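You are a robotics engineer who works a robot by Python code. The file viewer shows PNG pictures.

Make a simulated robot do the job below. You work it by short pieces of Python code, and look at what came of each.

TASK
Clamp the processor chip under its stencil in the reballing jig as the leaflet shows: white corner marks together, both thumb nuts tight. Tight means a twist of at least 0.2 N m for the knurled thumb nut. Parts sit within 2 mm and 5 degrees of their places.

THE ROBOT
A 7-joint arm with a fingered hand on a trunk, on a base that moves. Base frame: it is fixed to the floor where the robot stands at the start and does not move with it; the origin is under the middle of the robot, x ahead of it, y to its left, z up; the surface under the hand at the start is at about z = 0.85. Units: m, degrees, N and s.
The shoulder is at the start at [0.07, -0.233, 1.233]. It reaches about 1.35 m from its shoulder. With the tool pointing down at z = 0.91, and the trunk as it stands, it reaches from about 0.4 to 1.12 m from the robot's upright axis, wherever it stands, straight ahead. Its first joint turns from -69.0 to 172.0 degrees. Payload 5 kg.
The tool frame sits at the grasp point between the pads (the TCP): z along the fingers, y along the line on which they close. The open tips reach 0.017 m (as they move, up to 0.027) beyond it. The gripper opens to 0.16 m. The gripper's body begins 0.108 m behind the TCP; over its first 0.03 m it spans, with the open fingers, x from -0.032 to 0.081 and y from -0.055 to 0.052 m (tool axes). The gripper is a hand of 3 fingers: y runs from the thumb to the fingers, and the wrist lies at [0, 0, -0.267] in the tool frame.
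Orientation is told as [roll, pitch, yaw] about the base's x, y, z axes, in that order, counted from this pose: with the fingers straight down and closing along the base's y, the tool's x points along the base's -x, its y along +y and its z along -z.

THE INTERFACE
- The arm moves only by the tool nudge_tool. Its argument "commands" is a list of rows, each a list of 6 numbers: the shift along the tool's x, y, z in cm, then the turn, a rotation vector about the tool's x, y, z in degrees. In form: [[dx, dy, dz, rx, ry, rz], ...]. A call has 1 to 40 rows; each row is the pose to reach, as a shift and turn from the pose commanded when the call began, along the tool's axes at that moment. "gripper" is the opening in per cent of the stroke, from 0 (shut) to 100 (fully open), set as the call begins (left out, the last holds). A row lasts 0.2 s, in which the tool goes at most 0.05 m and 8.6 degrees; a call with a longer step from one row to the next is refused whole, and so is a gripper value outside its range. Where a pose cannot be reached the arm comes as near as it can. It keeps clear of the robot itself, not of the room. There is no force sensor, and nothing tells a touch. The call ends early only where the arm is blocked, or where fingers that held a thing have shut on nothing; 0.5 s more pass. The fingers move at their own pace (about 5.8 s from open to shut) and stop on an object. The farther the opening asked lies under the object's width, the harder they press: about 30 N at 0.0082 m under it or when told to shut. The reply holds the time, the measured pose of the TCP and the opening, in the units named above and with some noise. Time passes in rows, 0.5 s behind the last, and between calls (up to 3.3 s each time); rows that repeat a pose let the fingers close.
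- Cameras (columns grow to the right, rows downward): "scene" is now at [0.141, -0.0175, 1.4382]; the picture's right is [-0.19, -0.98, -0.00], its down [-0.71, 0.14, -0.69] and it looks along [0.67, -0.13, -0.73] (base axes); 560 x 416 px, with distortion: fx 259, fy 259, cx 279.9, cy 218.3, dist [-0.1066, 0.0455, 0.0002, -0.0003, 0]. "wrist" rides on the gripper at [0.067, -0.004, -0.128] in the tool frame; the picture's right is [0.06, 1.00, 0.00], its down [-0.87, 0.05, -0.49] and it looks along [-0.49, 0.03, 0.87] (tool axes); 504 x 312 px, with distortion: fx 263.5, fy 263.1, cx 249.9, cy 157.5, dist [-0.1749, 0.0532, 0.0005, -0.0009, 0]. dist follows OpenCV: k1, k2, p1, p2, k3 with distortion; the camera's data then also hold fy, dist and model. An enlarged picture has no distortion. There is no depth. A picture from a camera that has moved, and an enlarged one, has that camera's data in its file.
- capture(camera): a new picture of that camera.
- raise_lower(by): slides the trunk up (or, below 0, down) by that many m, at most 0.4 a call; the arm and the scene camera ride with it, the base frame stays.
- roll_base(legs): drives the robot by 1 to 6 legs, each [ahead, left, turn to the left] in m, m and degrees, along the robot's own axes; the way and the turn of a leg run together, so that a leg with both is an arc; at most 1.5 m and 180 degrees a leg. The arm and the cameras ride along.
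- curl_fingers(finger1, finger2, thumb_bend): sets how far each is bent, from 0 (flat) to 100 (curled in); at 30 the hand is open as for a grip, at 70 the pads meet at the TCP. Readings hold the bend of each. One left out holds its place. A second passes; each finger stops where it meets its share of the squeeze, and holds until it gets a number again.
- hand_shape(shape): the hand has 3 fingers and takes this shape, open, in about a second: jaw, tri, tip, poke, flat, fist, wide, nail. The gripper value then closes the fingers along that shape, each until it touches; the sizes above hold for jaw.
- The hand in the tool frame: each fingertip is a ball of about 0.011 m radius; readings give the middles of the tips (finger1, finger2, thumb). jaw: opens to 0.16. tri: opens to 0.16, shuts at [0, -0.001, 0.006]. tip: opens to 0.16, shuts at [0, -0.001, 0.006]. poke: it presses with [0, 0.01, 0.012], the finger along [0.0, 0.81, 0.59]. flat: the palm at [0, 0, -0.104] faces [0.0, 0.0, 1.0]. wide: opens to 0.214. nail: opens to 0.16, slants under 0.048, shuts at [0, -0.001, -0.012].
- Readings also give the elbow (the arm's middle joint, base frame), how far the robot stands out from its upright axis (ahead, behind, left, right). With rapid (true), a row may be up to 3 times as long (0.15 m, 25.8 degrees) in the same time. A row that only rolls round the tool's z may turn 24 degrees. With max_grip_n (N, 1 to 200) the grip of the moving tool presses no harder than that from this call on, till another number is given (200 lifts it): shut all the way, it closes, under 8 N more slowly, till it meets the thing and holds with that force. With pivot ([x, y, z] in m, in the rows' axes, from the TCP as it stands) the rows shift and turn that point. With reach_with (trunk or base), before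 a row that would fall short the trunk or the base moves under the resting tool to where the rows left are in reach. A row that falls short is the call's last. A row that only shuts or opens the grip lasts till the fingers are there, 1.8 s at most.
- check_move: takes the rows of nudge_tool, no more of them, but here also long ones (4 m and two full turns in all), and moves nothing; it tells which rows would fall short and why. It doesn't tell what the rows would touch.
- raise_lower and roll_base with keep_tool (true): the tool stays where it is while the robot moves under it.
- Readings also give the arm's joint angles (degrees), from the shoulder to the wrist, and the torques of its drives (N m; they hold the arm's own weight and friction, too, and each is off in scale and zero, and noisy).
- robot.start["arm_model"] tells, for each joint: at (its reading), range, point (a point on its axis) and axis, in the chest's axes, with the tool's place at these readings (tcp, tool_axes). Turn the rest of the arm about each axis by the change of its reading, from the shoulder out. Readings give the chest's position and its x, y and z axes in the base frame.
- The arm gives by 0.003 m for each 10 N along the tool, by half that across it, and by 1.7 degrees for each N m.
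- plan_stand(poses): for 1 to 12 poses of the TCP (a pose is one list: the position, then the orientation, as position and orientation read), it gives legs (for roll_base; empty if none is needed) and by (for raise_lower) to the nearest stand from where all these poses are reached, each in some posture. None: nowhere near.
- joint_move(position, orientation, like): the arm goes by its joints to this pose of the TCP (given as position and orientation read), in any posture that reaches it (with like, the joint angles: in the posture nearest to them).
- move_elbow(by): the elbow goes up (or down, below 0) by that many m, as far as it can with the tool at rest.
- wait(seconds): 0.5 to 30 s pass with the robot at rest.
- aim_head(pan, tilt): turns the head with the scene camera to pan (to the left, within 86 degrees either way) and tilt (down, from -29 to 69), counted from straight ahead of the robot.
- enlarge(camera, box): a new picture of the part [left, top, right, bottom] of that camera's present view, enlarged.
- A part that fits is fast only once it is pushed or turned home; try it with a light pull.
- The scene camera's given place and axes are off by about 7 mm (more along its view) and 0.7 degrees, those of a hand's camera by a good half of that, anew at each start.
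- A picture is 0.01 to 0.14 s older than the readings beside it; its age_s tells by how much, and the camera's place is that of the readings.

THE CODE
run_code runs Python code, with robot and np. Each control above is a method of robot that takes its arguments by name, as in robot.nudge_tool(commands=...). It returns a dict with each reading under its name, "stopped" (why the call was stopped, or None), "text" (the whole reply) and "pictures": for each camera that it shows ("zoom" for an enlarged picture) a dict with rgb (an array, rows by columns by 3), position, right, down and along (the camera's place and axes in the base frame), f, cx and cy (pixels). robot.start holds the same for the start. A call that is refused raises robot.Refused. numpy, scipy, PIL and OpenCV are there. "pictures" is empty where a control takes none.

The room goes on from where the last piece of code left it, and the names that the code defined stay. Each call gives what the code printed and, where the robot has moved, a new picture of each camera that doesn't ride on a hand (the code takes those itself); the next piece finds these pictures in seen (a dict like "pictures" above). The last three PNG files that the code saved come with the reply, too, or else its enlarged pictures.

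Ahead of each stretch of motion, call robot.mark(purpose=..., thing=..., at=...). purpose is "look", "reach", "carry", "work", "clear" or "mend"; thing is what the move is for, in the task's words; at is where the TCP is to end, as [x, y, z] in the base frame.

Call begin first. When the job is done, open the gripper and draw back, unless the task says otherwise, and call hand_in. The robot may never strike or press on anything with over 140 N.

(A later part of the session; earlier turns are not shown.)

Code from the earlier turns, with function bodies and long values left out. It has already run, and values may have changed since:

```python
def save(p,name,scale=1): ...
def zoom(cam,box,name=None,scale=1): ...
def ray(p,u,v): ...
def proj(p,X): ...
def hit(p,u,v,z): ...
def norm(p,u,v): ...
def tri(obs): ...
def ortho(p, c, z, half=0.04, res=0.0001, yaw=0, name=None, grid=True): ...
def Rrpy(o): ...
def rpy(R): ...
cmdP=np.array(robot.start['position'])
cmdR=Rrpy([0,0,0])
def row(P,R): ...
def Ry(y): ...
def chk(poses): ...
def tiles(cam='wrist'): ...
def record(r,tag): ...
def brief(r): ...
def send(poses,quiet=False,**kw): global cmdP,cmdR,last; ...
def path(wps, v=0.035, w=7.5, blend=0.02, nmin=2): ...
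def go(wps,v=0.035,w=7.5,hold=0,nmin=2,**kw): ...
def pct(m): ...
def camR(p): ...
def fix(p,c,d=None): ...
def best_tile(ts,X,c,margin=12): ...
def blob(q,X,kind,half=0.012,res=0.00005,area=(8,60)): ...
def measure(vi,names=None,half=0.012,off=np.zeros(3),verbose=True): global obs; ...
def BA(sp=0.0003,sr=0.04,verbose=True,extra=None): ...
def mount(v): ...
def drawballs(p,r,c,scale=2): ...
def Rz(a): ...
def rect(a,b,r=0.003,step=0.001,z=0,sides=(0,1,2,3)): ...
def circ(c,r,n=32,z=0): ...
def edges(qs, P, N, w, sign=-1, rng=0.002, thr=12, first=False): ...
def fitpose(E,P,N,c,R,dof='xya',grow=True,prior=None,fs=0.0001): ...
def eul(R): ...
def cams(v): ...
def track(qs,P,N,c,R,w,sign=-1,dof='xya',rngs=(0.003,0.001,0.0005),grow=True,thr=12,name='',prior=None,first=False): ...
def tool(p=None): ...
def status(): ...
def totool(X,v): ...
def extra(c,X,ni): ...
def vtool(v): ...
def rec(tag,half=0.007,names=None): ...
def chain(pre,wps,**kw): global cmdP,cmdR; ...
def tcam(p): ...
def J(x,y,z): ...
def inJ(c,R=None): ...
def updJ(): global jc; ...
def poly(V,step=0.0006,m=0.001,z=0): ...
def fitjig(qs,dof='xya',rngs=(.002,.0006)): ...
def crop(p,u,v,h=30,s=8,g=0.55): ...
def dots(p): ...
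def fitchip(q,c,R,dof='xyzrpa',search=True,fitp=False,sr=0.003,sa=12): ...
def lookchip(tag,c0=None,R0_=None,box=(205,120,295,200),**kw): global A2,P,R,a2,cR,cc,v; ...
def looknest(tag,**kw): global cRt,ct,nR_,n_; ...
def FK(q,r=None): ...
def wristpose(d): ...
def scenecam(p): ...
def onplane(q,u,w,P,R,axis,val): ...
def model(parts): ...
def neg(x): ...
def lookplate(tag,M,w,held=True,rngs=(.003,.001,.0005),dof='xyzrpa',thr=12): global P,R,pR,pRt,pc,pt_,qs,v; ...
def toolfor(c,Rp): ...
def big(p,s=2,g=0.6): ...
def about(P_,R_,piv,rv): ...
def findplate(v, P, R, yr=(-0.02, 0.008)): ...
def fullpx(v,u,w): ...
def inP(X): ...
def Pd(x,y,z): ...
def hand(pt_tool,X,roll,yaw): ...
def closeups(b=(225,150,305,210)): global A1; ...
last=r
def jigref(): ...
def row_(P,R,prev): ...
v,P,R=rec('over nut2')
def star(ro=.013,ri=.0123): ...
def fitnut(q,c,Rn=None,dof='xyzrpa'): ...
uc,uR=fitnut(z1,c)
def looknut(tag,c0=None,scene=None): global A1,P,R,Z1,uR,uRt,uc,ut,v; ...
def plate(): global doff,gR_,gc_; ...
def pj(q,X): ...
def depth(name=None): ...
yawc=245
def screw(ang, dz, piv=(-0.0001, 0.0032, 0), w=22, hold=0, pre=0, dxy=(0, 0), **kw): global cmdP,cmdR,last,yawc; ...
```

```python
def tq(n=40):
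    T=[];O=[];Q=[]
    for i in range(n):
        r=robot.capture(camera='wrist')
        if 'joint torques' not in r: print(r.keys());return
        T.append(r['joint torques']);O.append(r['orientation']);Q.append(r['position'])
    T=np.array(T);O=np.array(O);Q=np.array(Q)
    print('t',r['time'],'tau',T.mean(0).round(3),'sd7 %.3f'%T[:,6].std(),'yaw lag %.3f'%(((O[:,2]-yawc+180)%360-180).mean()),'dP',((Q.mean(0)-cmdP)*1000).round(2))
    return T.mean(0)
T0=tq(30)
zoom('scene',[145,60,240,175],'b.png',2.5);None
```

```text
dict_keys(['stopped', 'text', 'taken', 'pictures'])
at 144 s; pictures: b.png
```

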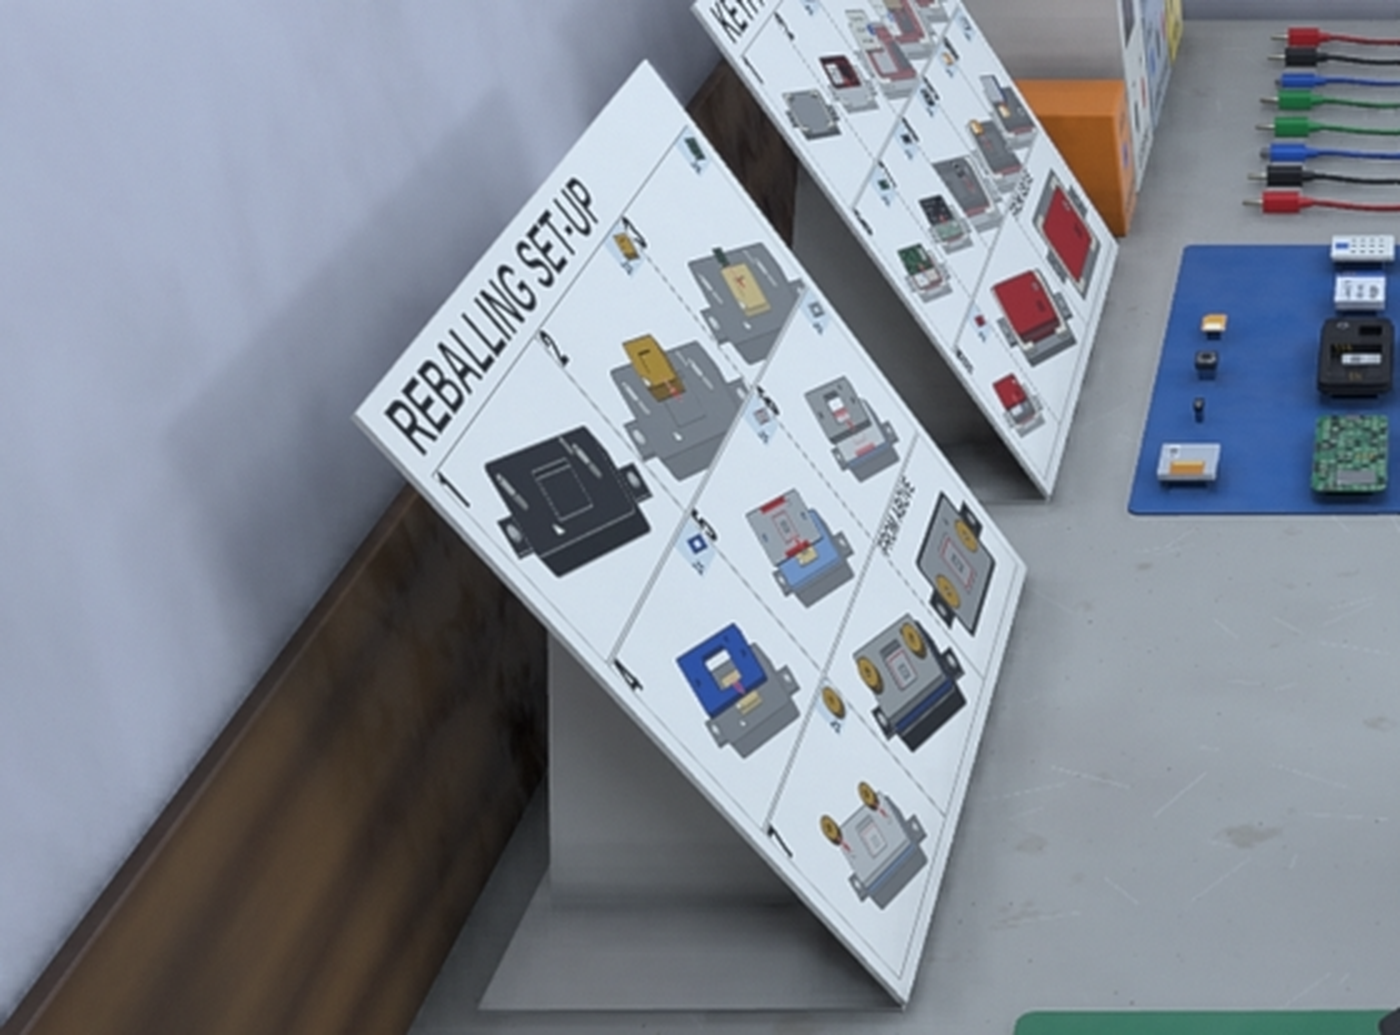

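```python
screw(-334,0,pre=1,gripper=pct(0.028),dxy=(0,-0.0004))
screw(334,0,pre=1,gripper=0,max_grip_n=10,dxy=(0,0.0004))
looknut('n2h',c0=J(-45,0,28.9));st=plate();depth()
```

```text
t 149.3 P [0.6566, -0.1875, 0.9051] O [0.0, 0.1, -113.2] open 0.0293 tips [[0.0148, 0.0237, 0.0052], [-0.015, 0.0236, 0.0062], [-0.0004, -0.0262, 0.0035]] 
  q [122.0, 34.7, -129.8, 121.0, -59.9, 12.0, -166.3] tau [63.83, -3.43, 11.71, -2.91, -0.21, 0.17, -0.03] chest [0.0058, -0.0038, 1.2338]  
t 155.0 P [0.6559, -0.1881, 0.9041] O [0.0, 0.0, -87.2] open 0.0157 tips [[0.0136, 0.0176, 0.0061], [-0.0149, 0.0173, 0.0056], [-0.0001, -0.0191, 0.0044]] 
  q [113.3, 39.0, -117.1, 120.3, -71.0, 9.2, 165.7] tau [64.08, -6.44, 14.55, -0.47, 1.22, 0.52, 0.15] chest [0.0061, -0.0044, 1.2331]  
n2h n 0 tool [ 656.41 -188.96  903.94] [ -0.02   0.04 -87.2 ] err [ 0.48 -0.44 -0.13] d [0. 0. 0.]
nut c [ 659.4  -188.62  897.  ] rpy [-0.11 -0.04 -3.68] grow 0.00 n 120/120/168 rms 0.057
nut in tool [0.2  3.   6.94] axis [ 0.2 -0. ] phase 8.5 in jig [-44.75  -0.27  28.45]
row 0.00 n 54/63/142 rms 0.067 plate [ 0.18  0.36 14.9 ] [0.   0.   0.29] | nut top rel stud [ 0.34 -0.59 28.45] bottom [ 0.35 -0.61 15.45]
stud tip 2.90 mm under nut top (score 57.5)
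at 155 s; pictures: scene, a.png
```

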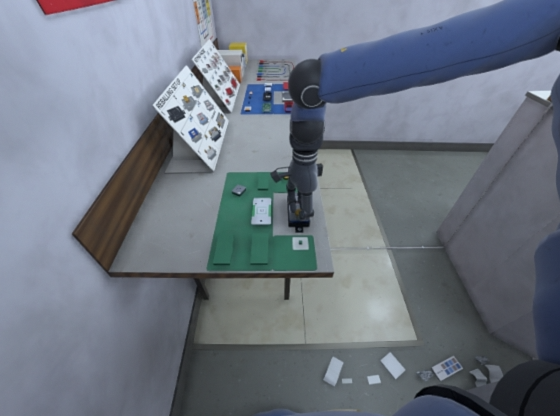

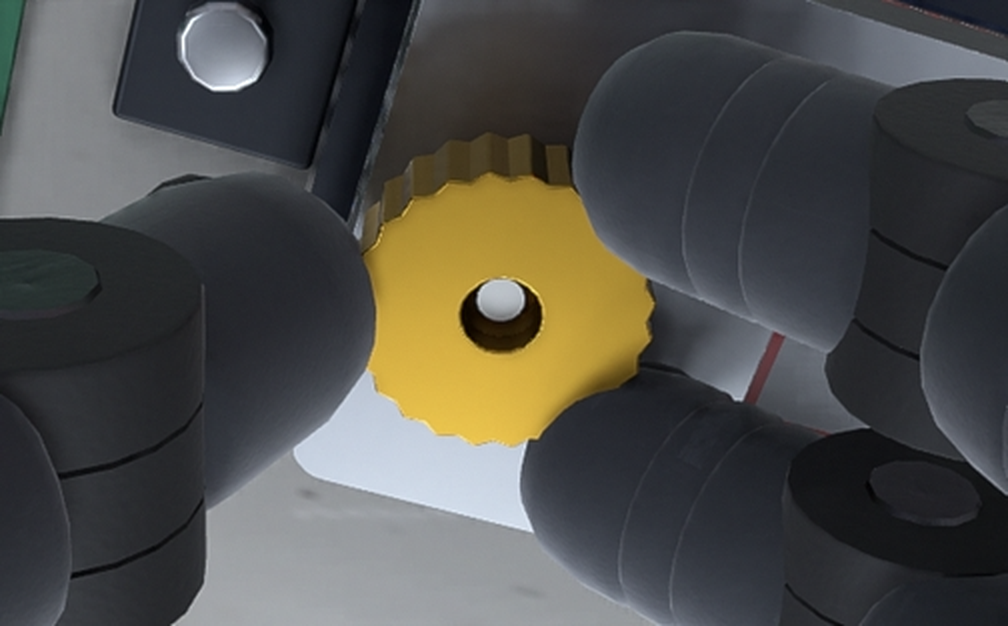

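```python
screw(-334,0,pre=1,gripper=pct(0.028),dxy=(0,-0.0002))
looknut('n2i',c0=J(-45,0,28.8),scene=[275,195,325,232]);st=plate();depth('c.png')
```

```text
t 160.5 P [0.6552, -0.1873, 0.9054] O [-0.1, 0.1, -113.0] open 0.0285 tips [[0.0151, 0.0244, 0.0069], [-0.0149, 0.025, 0.006], [-0.0005, -0.0263, 0.0049]] 
  q [122.5, 34.3, -130.4, 120.9, -59.3, 12.5, -166.5] tau [63.24, -6.41, 10.39, -1.3, 0.0, -0.1, -0.06] chest [0.0058, -0.0049, 1.2325]  
n2i n 0 tool [ 657.52 -187.6   903.8 ] [  -0.12    0.16 -113.07] err [ 1.3  -0.29 -0.26] d [0. 0. 0.]
nut c [ 660.17 -188.14  896.58] rpy [ 0.05 -0.09 -3.75] grow 0.00 n 168/168/168 rms 0.041
nut in tool [0.52 2.66 7.22] axis [ 0.1 -0.2] phase 4.3 in jig [-44.08   0.33  28.03]
row 0.00 n 73/89/142 rms 0.102 plate [ 0.8   0.88 14.9 ] [0.   0.   0.15] | nut top rel stud [ 0.38 -0.62 28.03] bottom [ 0.4  -0.61 15.03]
stud tip 2.94 mm under nut top (score 59.1)
at 161 s; pictures: scene, a.png, b.png, c.png
```

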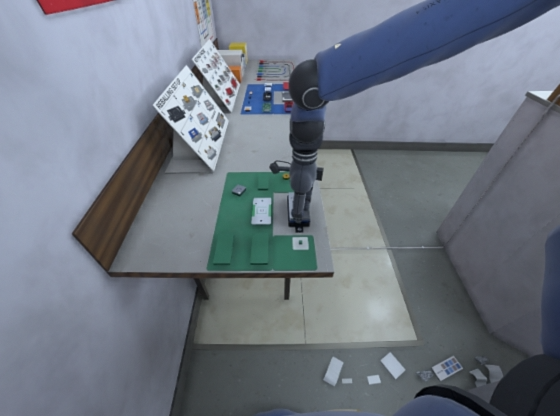

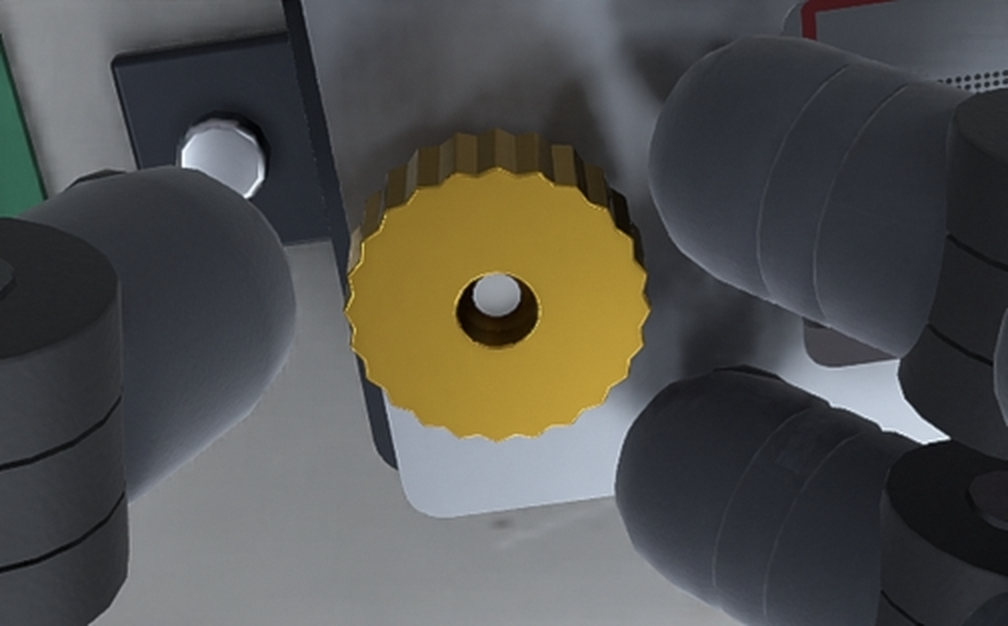

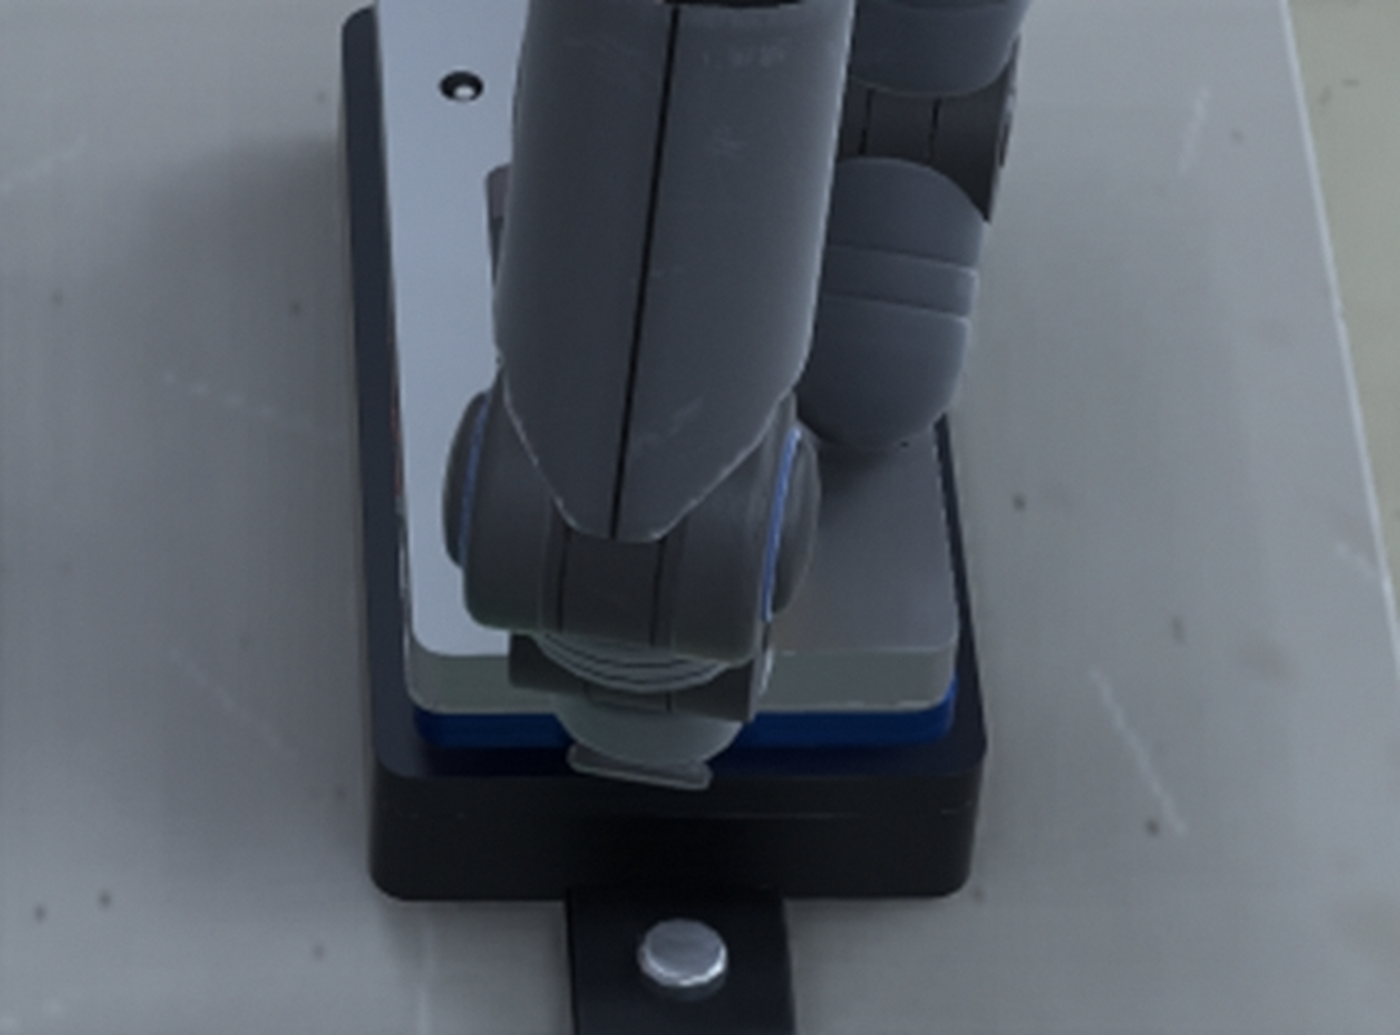

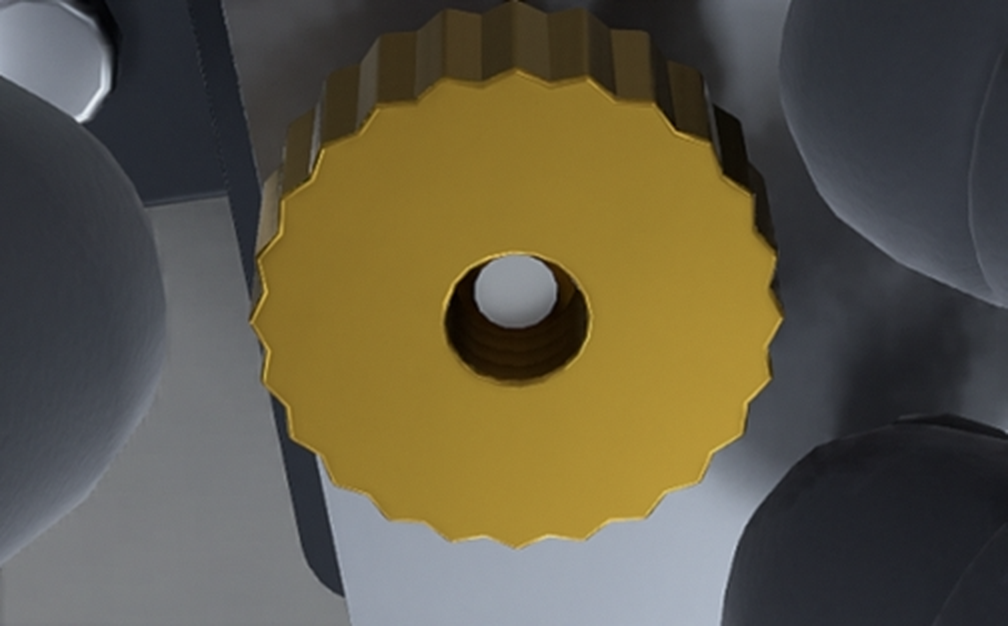

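```python
screw(200,0,pre=1,gripper=0,max_grip_n=14,dxy=(0,0.0002),w=18)
looknut('n2j',c0=J(-45,0,28.2),scene=[275,195,325,232]);st=plate();depth()
```

```text
t 164.8 P [0.6616, -0.1901, 0.9046] O [0.1, 0.2, 46.5] open 0.0141 tips [[0.0155, 0.0181, 0.0055], [-0.0149, 0.0176, 0.0062], [-0.0009, -0.0177, 0.0041]] 
  q [111.8, 39.6, -115.1, 119.3, -72.7, 9.1, 31.0] tau [67.14, -1.88, 10.52, -3.52, -1.63, 0.53, -0.21] chest [0.0051, -0.0042, 1.2343]  
n2j n 3 tool [ 661.36 -189.95  905.44] [ 0.07  0.09 46.31] err [-0.04  0.75  1.38] d [-1.67 -0.76  0.94]
nut c [ 658.91 -187.61  897.06] rpy [ 0.4  -0.12 -5.38] grow 0.00 n 109/109/168 rms 0.052
nut in tool [-0.01  3.38  8.38] axis [ 0.5 -0.1] phase 8.3 in jig [-45.41   0.63  28.51]
row 0.00 n 61/86/142 rms 0.120 plate [-0.38  0.63 14.9 ] [0.   0.   0.06] | nut top rel stud [ 0.23 -0.15 28.51] bottom [ 0.25 -0.05 15.51]
stud tip 2.24 mm under nut top (score 87.1)
at 165 s; pictures: scene, a.png, b.png
```

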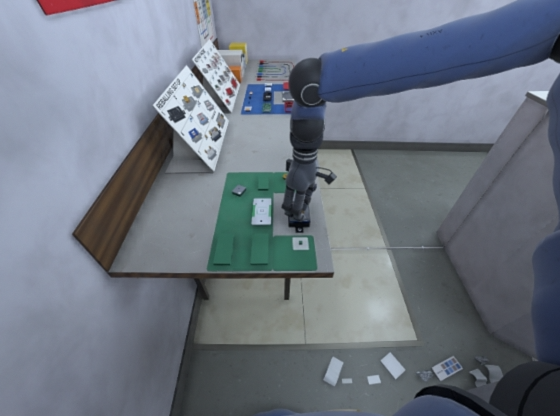

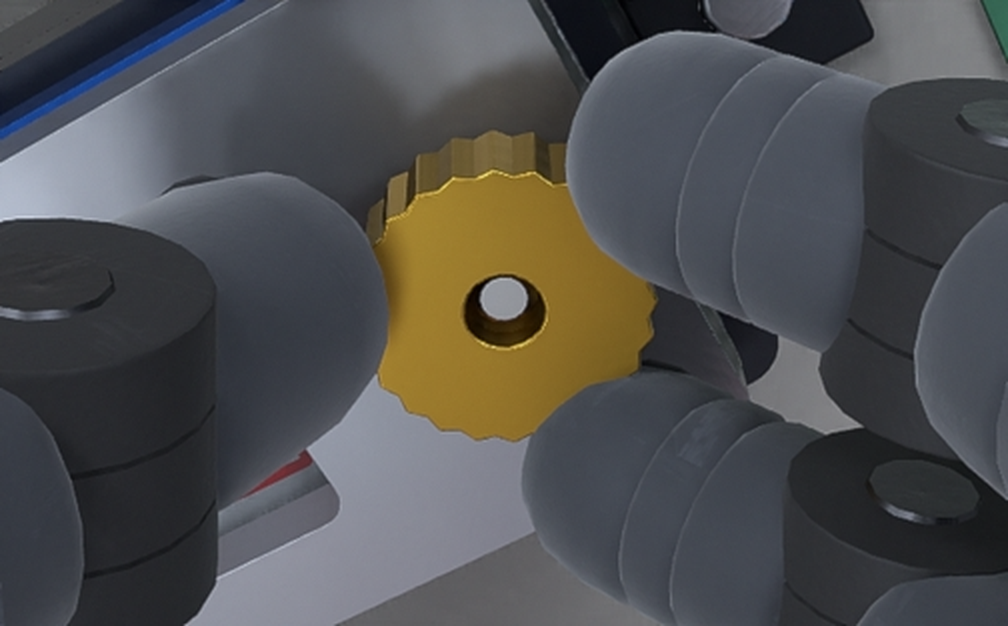

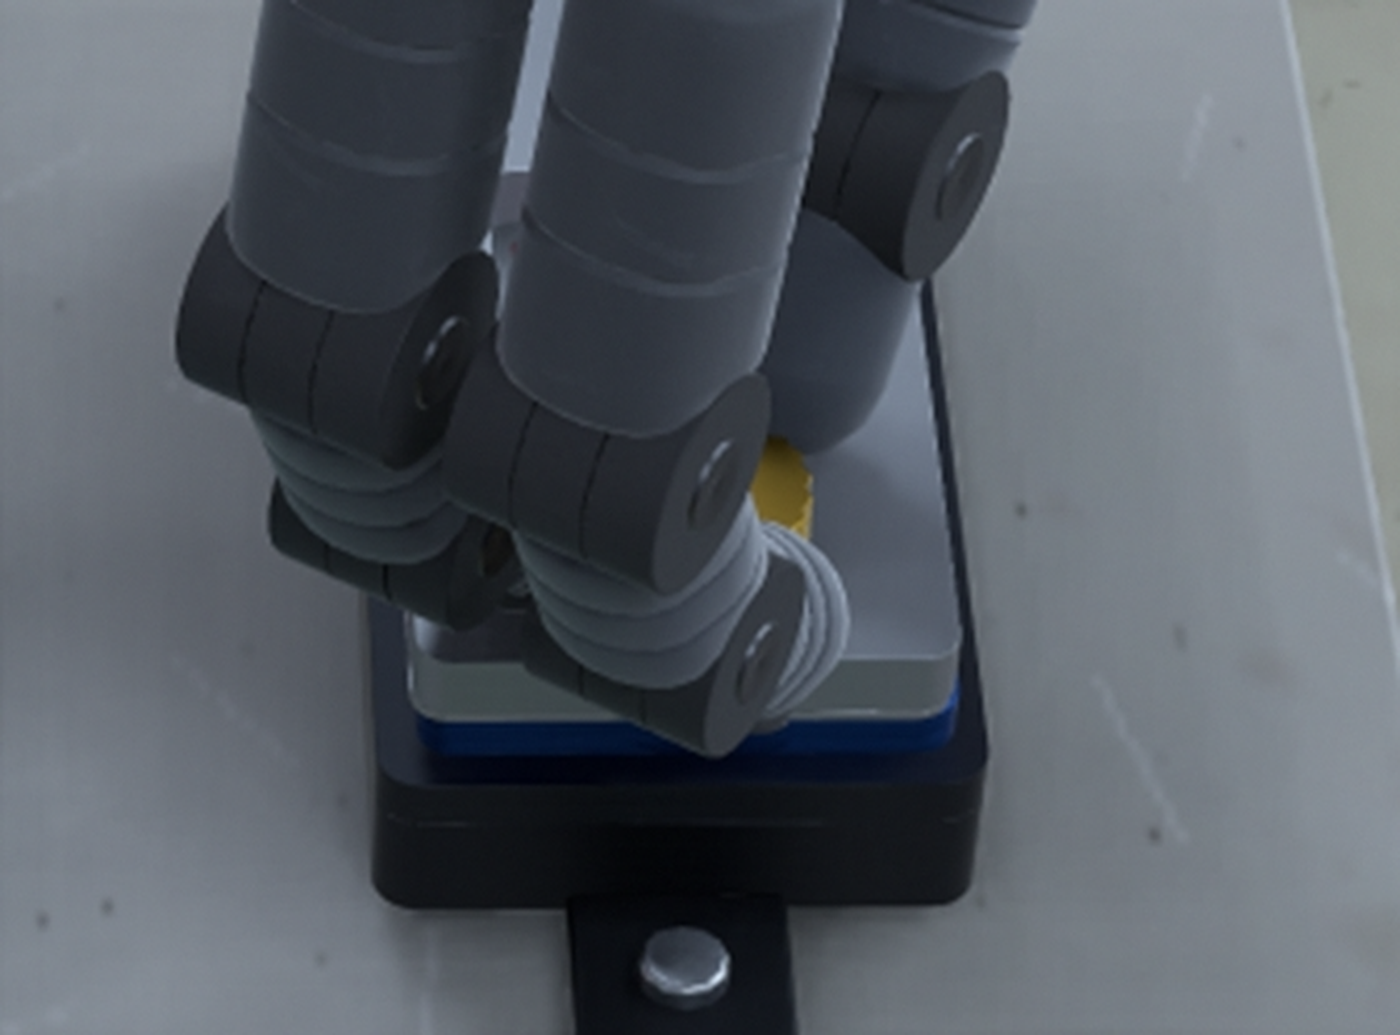

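```python
screw(45,0.5,w=10)
looknut('n2k',c0=J(-45,0,28.1));st=plate();depth();print(yawc)
```

```text
t 166.5 P [0.6591, -0.1919, 0.904] O [0.2, 0.1, 1.5] open 0.0143 tips [[0.0155, 0.0181, 0.0055], [-0.0149, 0.0176, 0.0062], [-0.0009, -0.0177, 0.0041]] 
  q [112.7, 39.7, -116.4, 119.8, -71.5, 9.2, 76.1] tau [62.14, -4.51, 10.8, -0.76, -0.86, 0.77, 0.08] chest [0.0055, -0.0053, 1.2338]  
n2k n 1 tool [ 660.79 -191.5   904.07] [0.21 0.04 1.53] err [1.65 0.16 0.5 ] d [0.23 0.2  0.39]
nut c [ 660.92 -187.79  895.61] rpy [ 0.9  -0.06 -4.96] grow 0.00 n 112/112/168 rms 0.067
nut in tool [-0.24  3.67  8.47] axis [ 0.2 -0.7] phase 8.5 in jig [-43.4    0.82  27.06]
row 0.00 n 93/97/142 rms 0.086 plate [ 0.94  0.84 14.9 ] [0.   0.   0.18] | nut top rel stud [ 0.93 -0.07 27.06] bottom [ 0.92  0.13 14.07]
stud tip 2.18 mm under nut top (score 136.7)
2
at 166 s; pictures: scene, a.png
```

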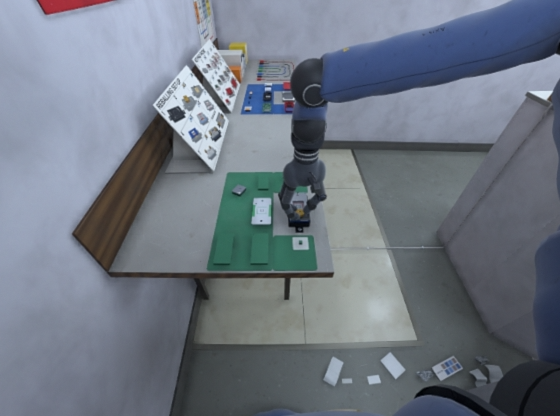

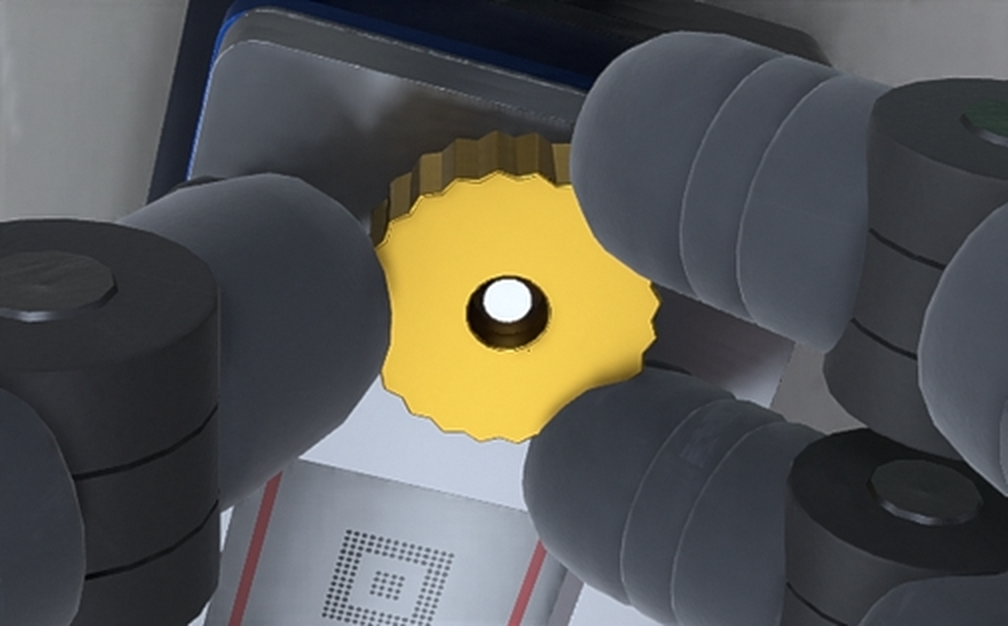

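```python
screw(37,0.3,w=10)
looknut('n2l',c0=J(-45,0,28.0));st=plate();depth();print(yawc)
```

```text
t 168.1 P [0.6564, -0.1917, 0.9049] O [0.0, -0.1, -35.1] open 0.0151 tips [[0.0155, 0.0181, 0.0055], [-0.0149, 0.0176, 0.0062], [-0.0009, -0.0177, 0.0041]] 
  q [113.0, 39.5, -116.9, 120.1, -71.1, 9.0, 113.3] tau [61.89, -4.58, 12.3, -1.38, 0.24, 1.16, 0.26] chest [0.0065, -0.0046, 1.2345]  
n2l n 2 tool [ 657.62 -191.23  904.47] [  0.04   0.04 -35.14] err [ 0.4  -0.21  1.2 ] d [-1.   -0.01  0.09]
nut c [ 659.4  -188.27  897.02] rpy [ 0.37 -0.01  3.09] grow 0.00 n 109/109/168 rms 0.051
nut in tool [0.24 3.44 7.44] axis [-0.2 -0.3] phase 8.2 in jig [-44.81   0.07  28.47]
row 0.00 n 56/73/142 rms 0.096 plate [ 0.58  0.17 14.9 ] [0.   0.   0.13] | nut top rel stud [-0.13 -0.19 28.47] bottom [-0.15 -0.11 15.47]
stud tip 2.12 mm under nut top (score 78.0)
-35
at 168 s; pictures: scene, a.png
```

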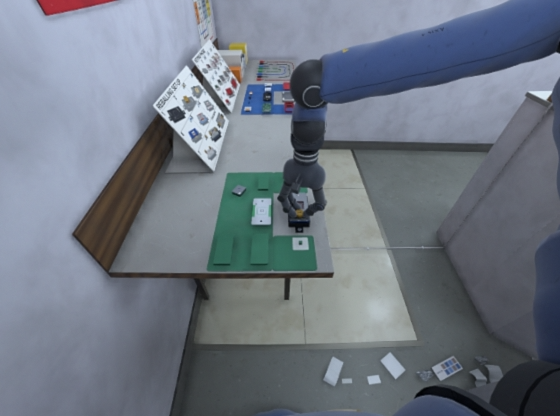

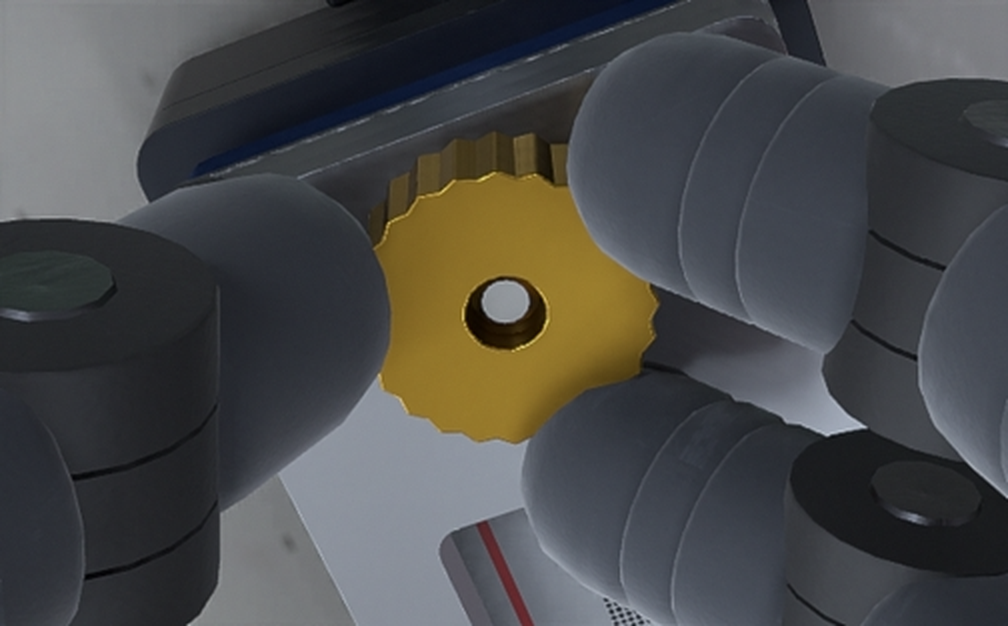

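```python
screw(23,0.0,w=8)
looknut('n2m',c0=J(-45,0,28.0));st=plate();depth();print(yawc)
```

```text
t 169.3 P [0.6561, -0.191, 0.9039] O [-0.1, 0.2, -58.3] open 0.0153 tips [[0.0155, 0.0181, 0.0055], [-0.0149, 0.0176, 0.0062], [-0.0009, -0.0177, 0.0041]] 
  q [112.1, 39.7, -115.5, 120.1, -72.3, 9.0, 136.3] tau [63.79, -4.63, 12.96, 0.43, 0.06, 0.5, -0.07] chest [0.0062, -0.0041, 1.2338]  
n2m n 3 tool [ 656.44 -190.42  904.05] [ -0.02   0.15 -58.17] err [ 0.08 -0.36  0.78] d [-0.03  0.91 -1.08]
nut c [ 659.26 -188.17  896.72] rpy [ 0.12  0.05 -4.81] grow 0.00 n 107/107/168 rms 0.053
nut in tool [0.41 3.59 7.33] axis [ 0.  -0.1] phase 8.4 in jig [-44.97   0.14  28.17]
row 0.00 n 45/53/142 rms 0.089 plate [-0.05  0.29 14.9 ] [0.  0.  0.1] | nut top rel stud [ 0.35 -0.27 28.17] bottom [ 0.33 -0.24 15.17]
stud tip 2.06 mm under nut top (score 66.7)
-58
at 169 s; pictures: scene, a.png
```

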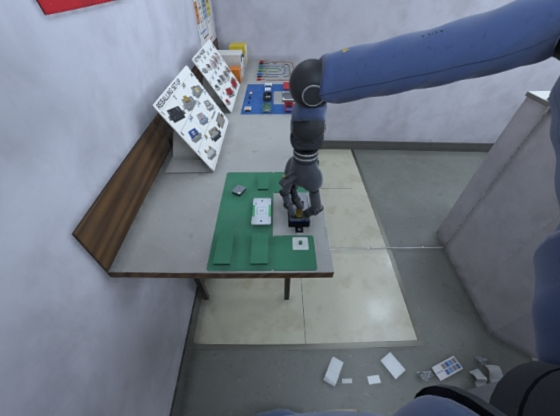

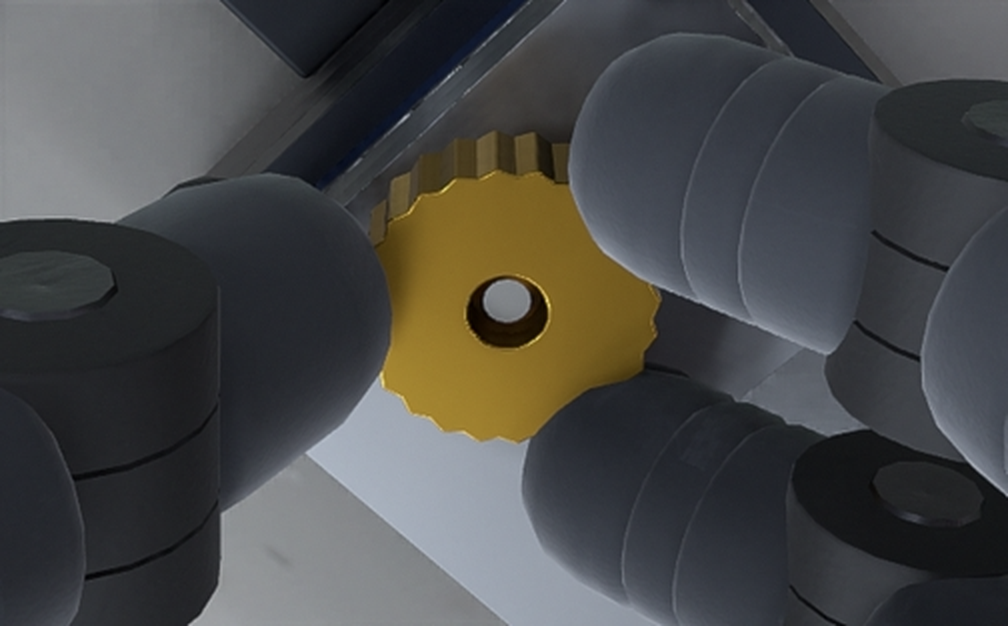

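```python
screw(34,0.0,w=10)
looknut('n2n',c0=J(-45,0,28.0));st=plate();depth();print(yawc)
```

```text
t 171.3 P [0.6551, -0.1876, 0.9043] O [-0.3, -0.2, -92.1] open 0.0154 tips [[0.0155, 0.0181, 0.0055], [-0.0149, 0.0176, 0.0062], [-0.0009, -0.0177, 0.0041]] 
  q [110.4, 39.9, -113.2, 119.9, -74.1, 8.6, 170.1] tau [65.45, -4.54, 14.5, -2.05, 1.11, -0.04, 0.12] chest [0.0059, -0.004, 1.2342]  
n2n n 0 tool [ 656.44 -188.46  903.35] [ -0.22  -0.05 -92.04] err [ 0.51 -0.22  0.08] d [0. 0. 0.]
nut c [ 659.89 -188.51  895.35] rpy [-0.02 -0.09  6.28] grow 0.00 n 109/109/168 rms 0.056
nut in tool [0.08 3.48 7.99] axis [-0.  -0.3] phase 8.3 in jig [-44.28  -0.08  26.8 ]
row 0.00 n 53/63/142 rms 0.090 plate [ 0.38  0.77 14.9 ] [0.   0.   0.31] | nut top rel stud [ 0.6 -0.8 26.8] bottom [ 0.62 -0.8  13.8 ]
stud tip 1.94 mm under nut top (score 118.6)
-92
at 171 s; pictures: scene, a.png
```

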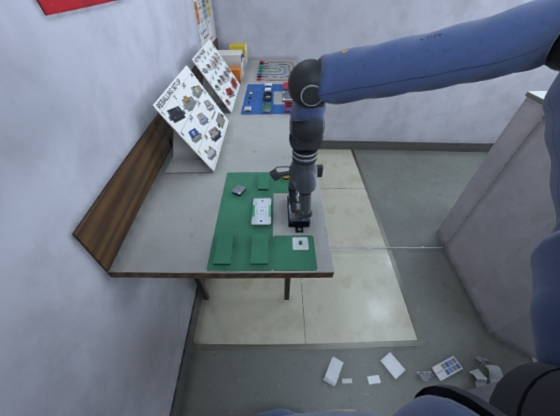

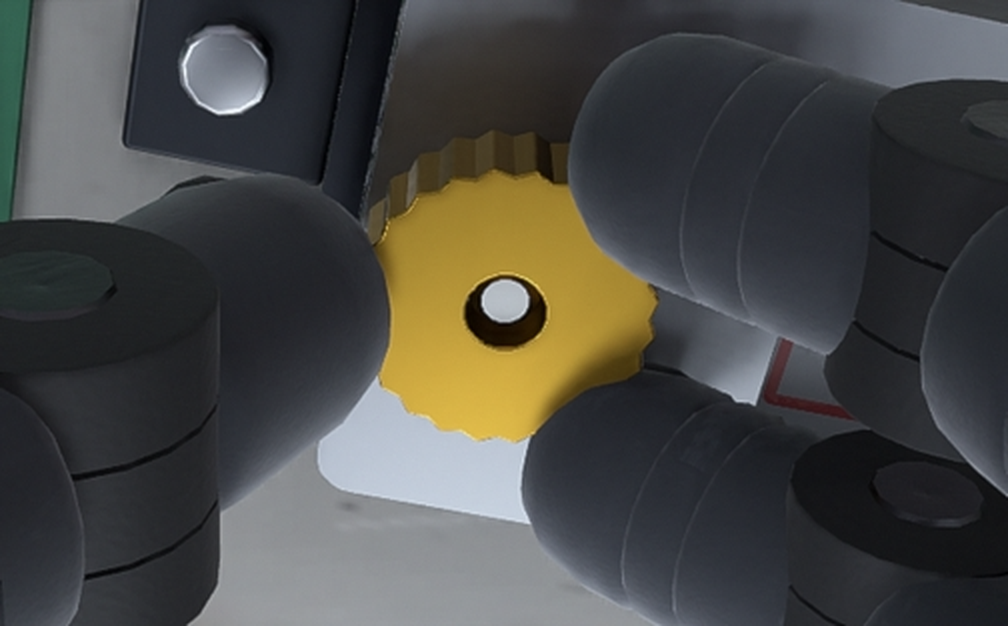

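```python
screw(-302,-0.6,pre=1,gripper=pct(0.028),dxy=(0,-0.0002))
looknut('n2o',c0=J(-45,0,27.8),scene=[275,195,325,232]);st=plate();depth()
screw(37,0.3,pre=1,gripper=0,max_grip_n=14,w=10)
looknut('n2p',c0=J(-45,0,27.8),scene=[275,195,325,232]);st=plate();depth();print(yawc)
```

```text
t 176.3 P [0.6567, -0.1855, 0.9044] O [0.0, -0.2, -150.2] open 0.0288 tips [[0.015, 0.0233, 0.0055], [-0.0148, 0.0252, 0.0058], [-0.0001, -0.0269, 0.0048]] 
  q [119.3, 35.9, -125.7, 120.4, -63.6, 11.6, -130.1] tau [63.13, -4.77, 11.28, -3.06, -0.1, 0.11, -0.16] chest [0.0052, -0.0043, 1.2346]  
n2o n 1 tool [ 657.5  -186.05  905.82] [  -0.15   -0.2  -150.26] err [-0.12 -0.22  1.95] d [-0.98  0.02  0.21]
nut c [ 658.9  -188.65  896.54] rpy [0.52 0.3  5.96] grow 0.00 n 168/168/168 rms 0.046
nut in tool [-0.04  2.97  9.27] axis [-0.1  0.4] phase 6.2 in jig [-45.23  -0.39  27.99]
row 0.00 n 87/99/142 rms 0.081 plate [ 0.09 -0.05 14.9 ] [0.   0.   0.07] | nut top rel stud [-0.07 -0.47 27.99] bottom [-0.17 -0.38 14.99]
stud tip 1.98 mm under nut top (score 108.6)
t 178.9 P [0.6586, -0.1853, 0.9046] O [0.0, 0.0, 172.7] open 0.0149 tips [[0.0151, 0.0169, 0.0062], [-0.0156, 0.0156, 0.0064], [-0.0012, -0.0176, 0.0039]] 
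  q [117.3, 36.7, -122.9, 119.9, -66.0, 10.9, -93.4] tau [64.81, -2.17, 10.54, -5.4, 0.54, -1.08, -0.04] chest [0.0055, -0.0058, 1.2339]  
n2p n 1 tool [ 659.25 -184.65  904.95] [  0.    -0.11 172.7 ] err [-0.37  0.84  1.38] d [ 0.09 -0.22 -0.17]
nut c [ 658.61 -187.74  895.68] rpy [0.4 0.3 1. ] grow 0.00 n 109/109/168 rms 0.066
nut in tool [-0.22  3.15  9.26] axis [0.2 0.4] phase 8.3 in jig [-45.68   0.45  27.13]
row 0.00 n 79/94/142 rms 0.070 plate [-0.24  0.8  14.9 ] [0.   0.   0.18] | nut top rel stud [-0.18 -0.39 27.13] bottom [-0.26 -0.32 14.13]
stud tip 1.80 mm under nut top (score 143.1)
173
at 179 s; pictures: scene, a.png, b.png
```

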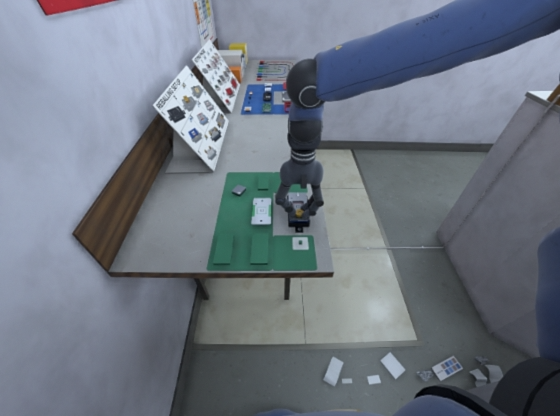

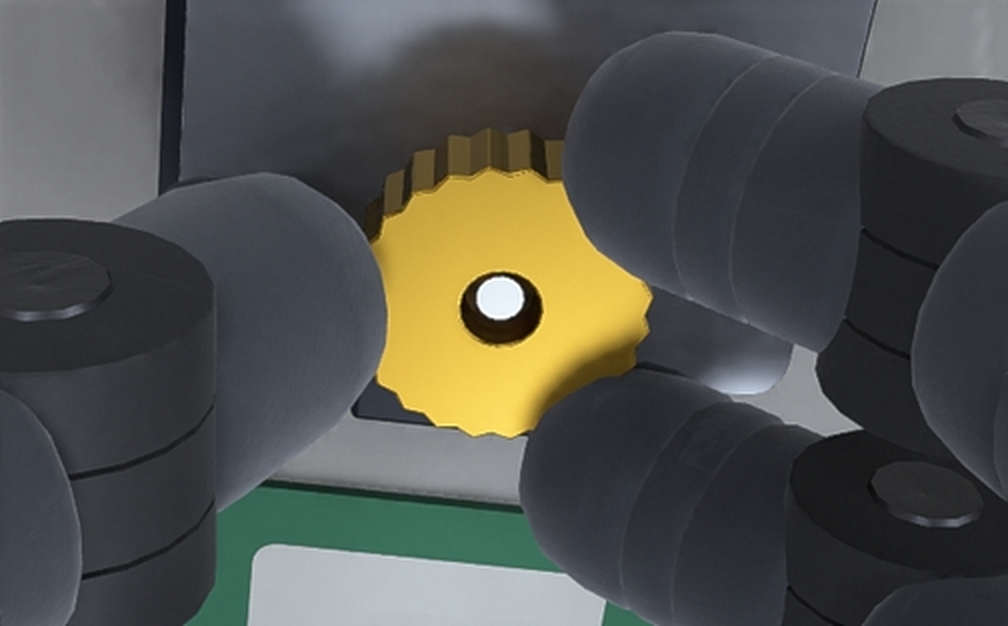

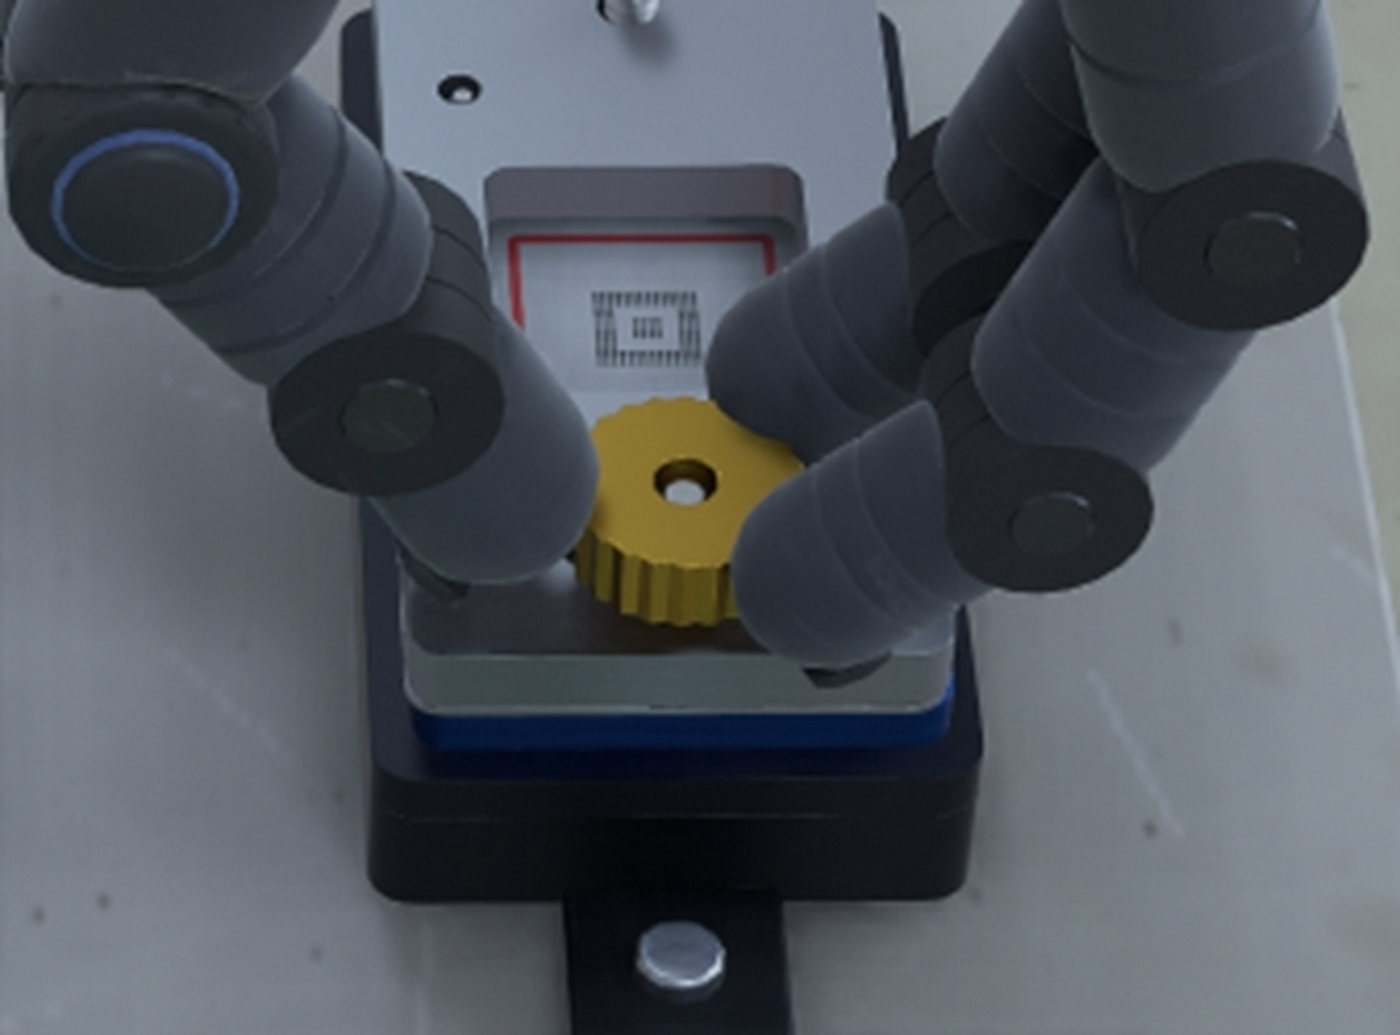

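```python
def phase(): return (eul(uR)[2]-rpy(R)[2])%15
ph0=phase()
for i in range(4):
    screw(52,0.5 if i<2 else 0,w=14)
    looknut('n2q%d'%i,c0=J(-45,0,27.5));depth();print(yawc)
    dp=(phase()-ph0+7.5)%15-7.5;ph0=phase()
    if abs(dp)>1.2 or last['joint torques'][6]>0.3 or last['stopped']: break
A1=zoom('scene',[275,195,325,232],'b.png',2.5)
```

```text
t 180.5 P [0.6616, -0.1853, 0.9047] O [-0.1, -0.1, 120.9] open 0.0149 tips [[0.0151, 0.0179, 0.0059], [-0.0156, 0.0156, 0.0064], [-0.0012, -0.0176, 0.0039]] 
  q [115.1, 38.0, -119.7, 119.7, -68.7, 10.0, -42.3] tau [64.23, -2.87, 10.89, -3.83, -1.11, -0.05, -0.07] chest [0.005, -0.0045, 1.234]  
n2q0 n 1 tool [ 661.61 -186.32  905.02] [ -0.19  -0.01 120.87] err [-0.31  0.77  1.96] d [ 0.59 -0.11  0.14]
nut c [ 658.93 -187.87  895.98] rpy [ 0.65  0.12 -5.85] grow 0.00 n 107/107/168 rms 0.055
nut in tool [-0.04  3.13  9.03] axis [0.6 0.1] phase 8.3 in jig [-45.35   0.37  27.43]
stud tip 1.64 mm under nut top (score 62.1)
121
t 181.9 P [0.6633, -0.1891, 0.904] O [0.1, -0.1, 68.9] open 0.0149 tips [[0.0151, 0.0179, 0.0059], [-0.0153, 0.0176, 0.0054], [-0.0012, -0.0176, 0.0039]] 
  q [112.7, 39.2, -116.4, 119.3, -71.4, 9.4, 8.6] tau [61.81, -3.75, 10.35, -1.85, -1.0, 0.06, 0.17] chest [0.0048, -0.0045, 1.2342]  
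n2q1 n 5 tool [ 662.45 -188.98  904.36] [ 0.08 -0.23 68.95] err [0.37 0.91 1.8 ] d [-1.13 -0.02 -0.09]
nut c [ 659.16 -187.81  895.64] rpy [ 0.73 -0.05  2.97] grow 0.00 n 107/107/168 rms 0.055
nut in tool [0.13 3.48 8.73] axis [ 0.5 -0.2] phase 9.0 in jig [-45.13   0.47  27.09]
stud tip 1.48 mm under nut top (score 72.5)
69
t 183.5 P [0.6591, -0.1927, 0.9058] O [0.1, -0.1, 16.8] open 0.0148 tips [[0.0154, 0.017, 0.0062], [-0.0153, 0.0184, 0.0059], [0.0007, -0.0166, 0.0039]] 
  q [113.6, 39.2, -117.6, 119.7, -70.6, 9.5, 61.0] tau [63.66, -3.97, 13.1, -1.76, 0.45, 0.23, 0.09] chest [0.0058, -0.0056, 1.2336]  
n2q2 n 3 tool [ 659.94 -191.75  905.13] [ 0.07 -0.1  16.73] err [-0.03 -0.01  2.57] d [0.49 0.64 0.02]
nut c [ 659.81 -187.78  894.86] rpy [ 0.69 -0.33  5.75] grow 0.00 n 109/109/168 rms 0.079
nut in tool [-1.    3.83 10.28] axis [ 0.4 -0.5] phase 4.0 in jig [-44.49   0.62  26.31]
stud tip 1.34 mm under nut top (score 128.8)
17
at 184 s; pictures: scene, a.png, b.png
```

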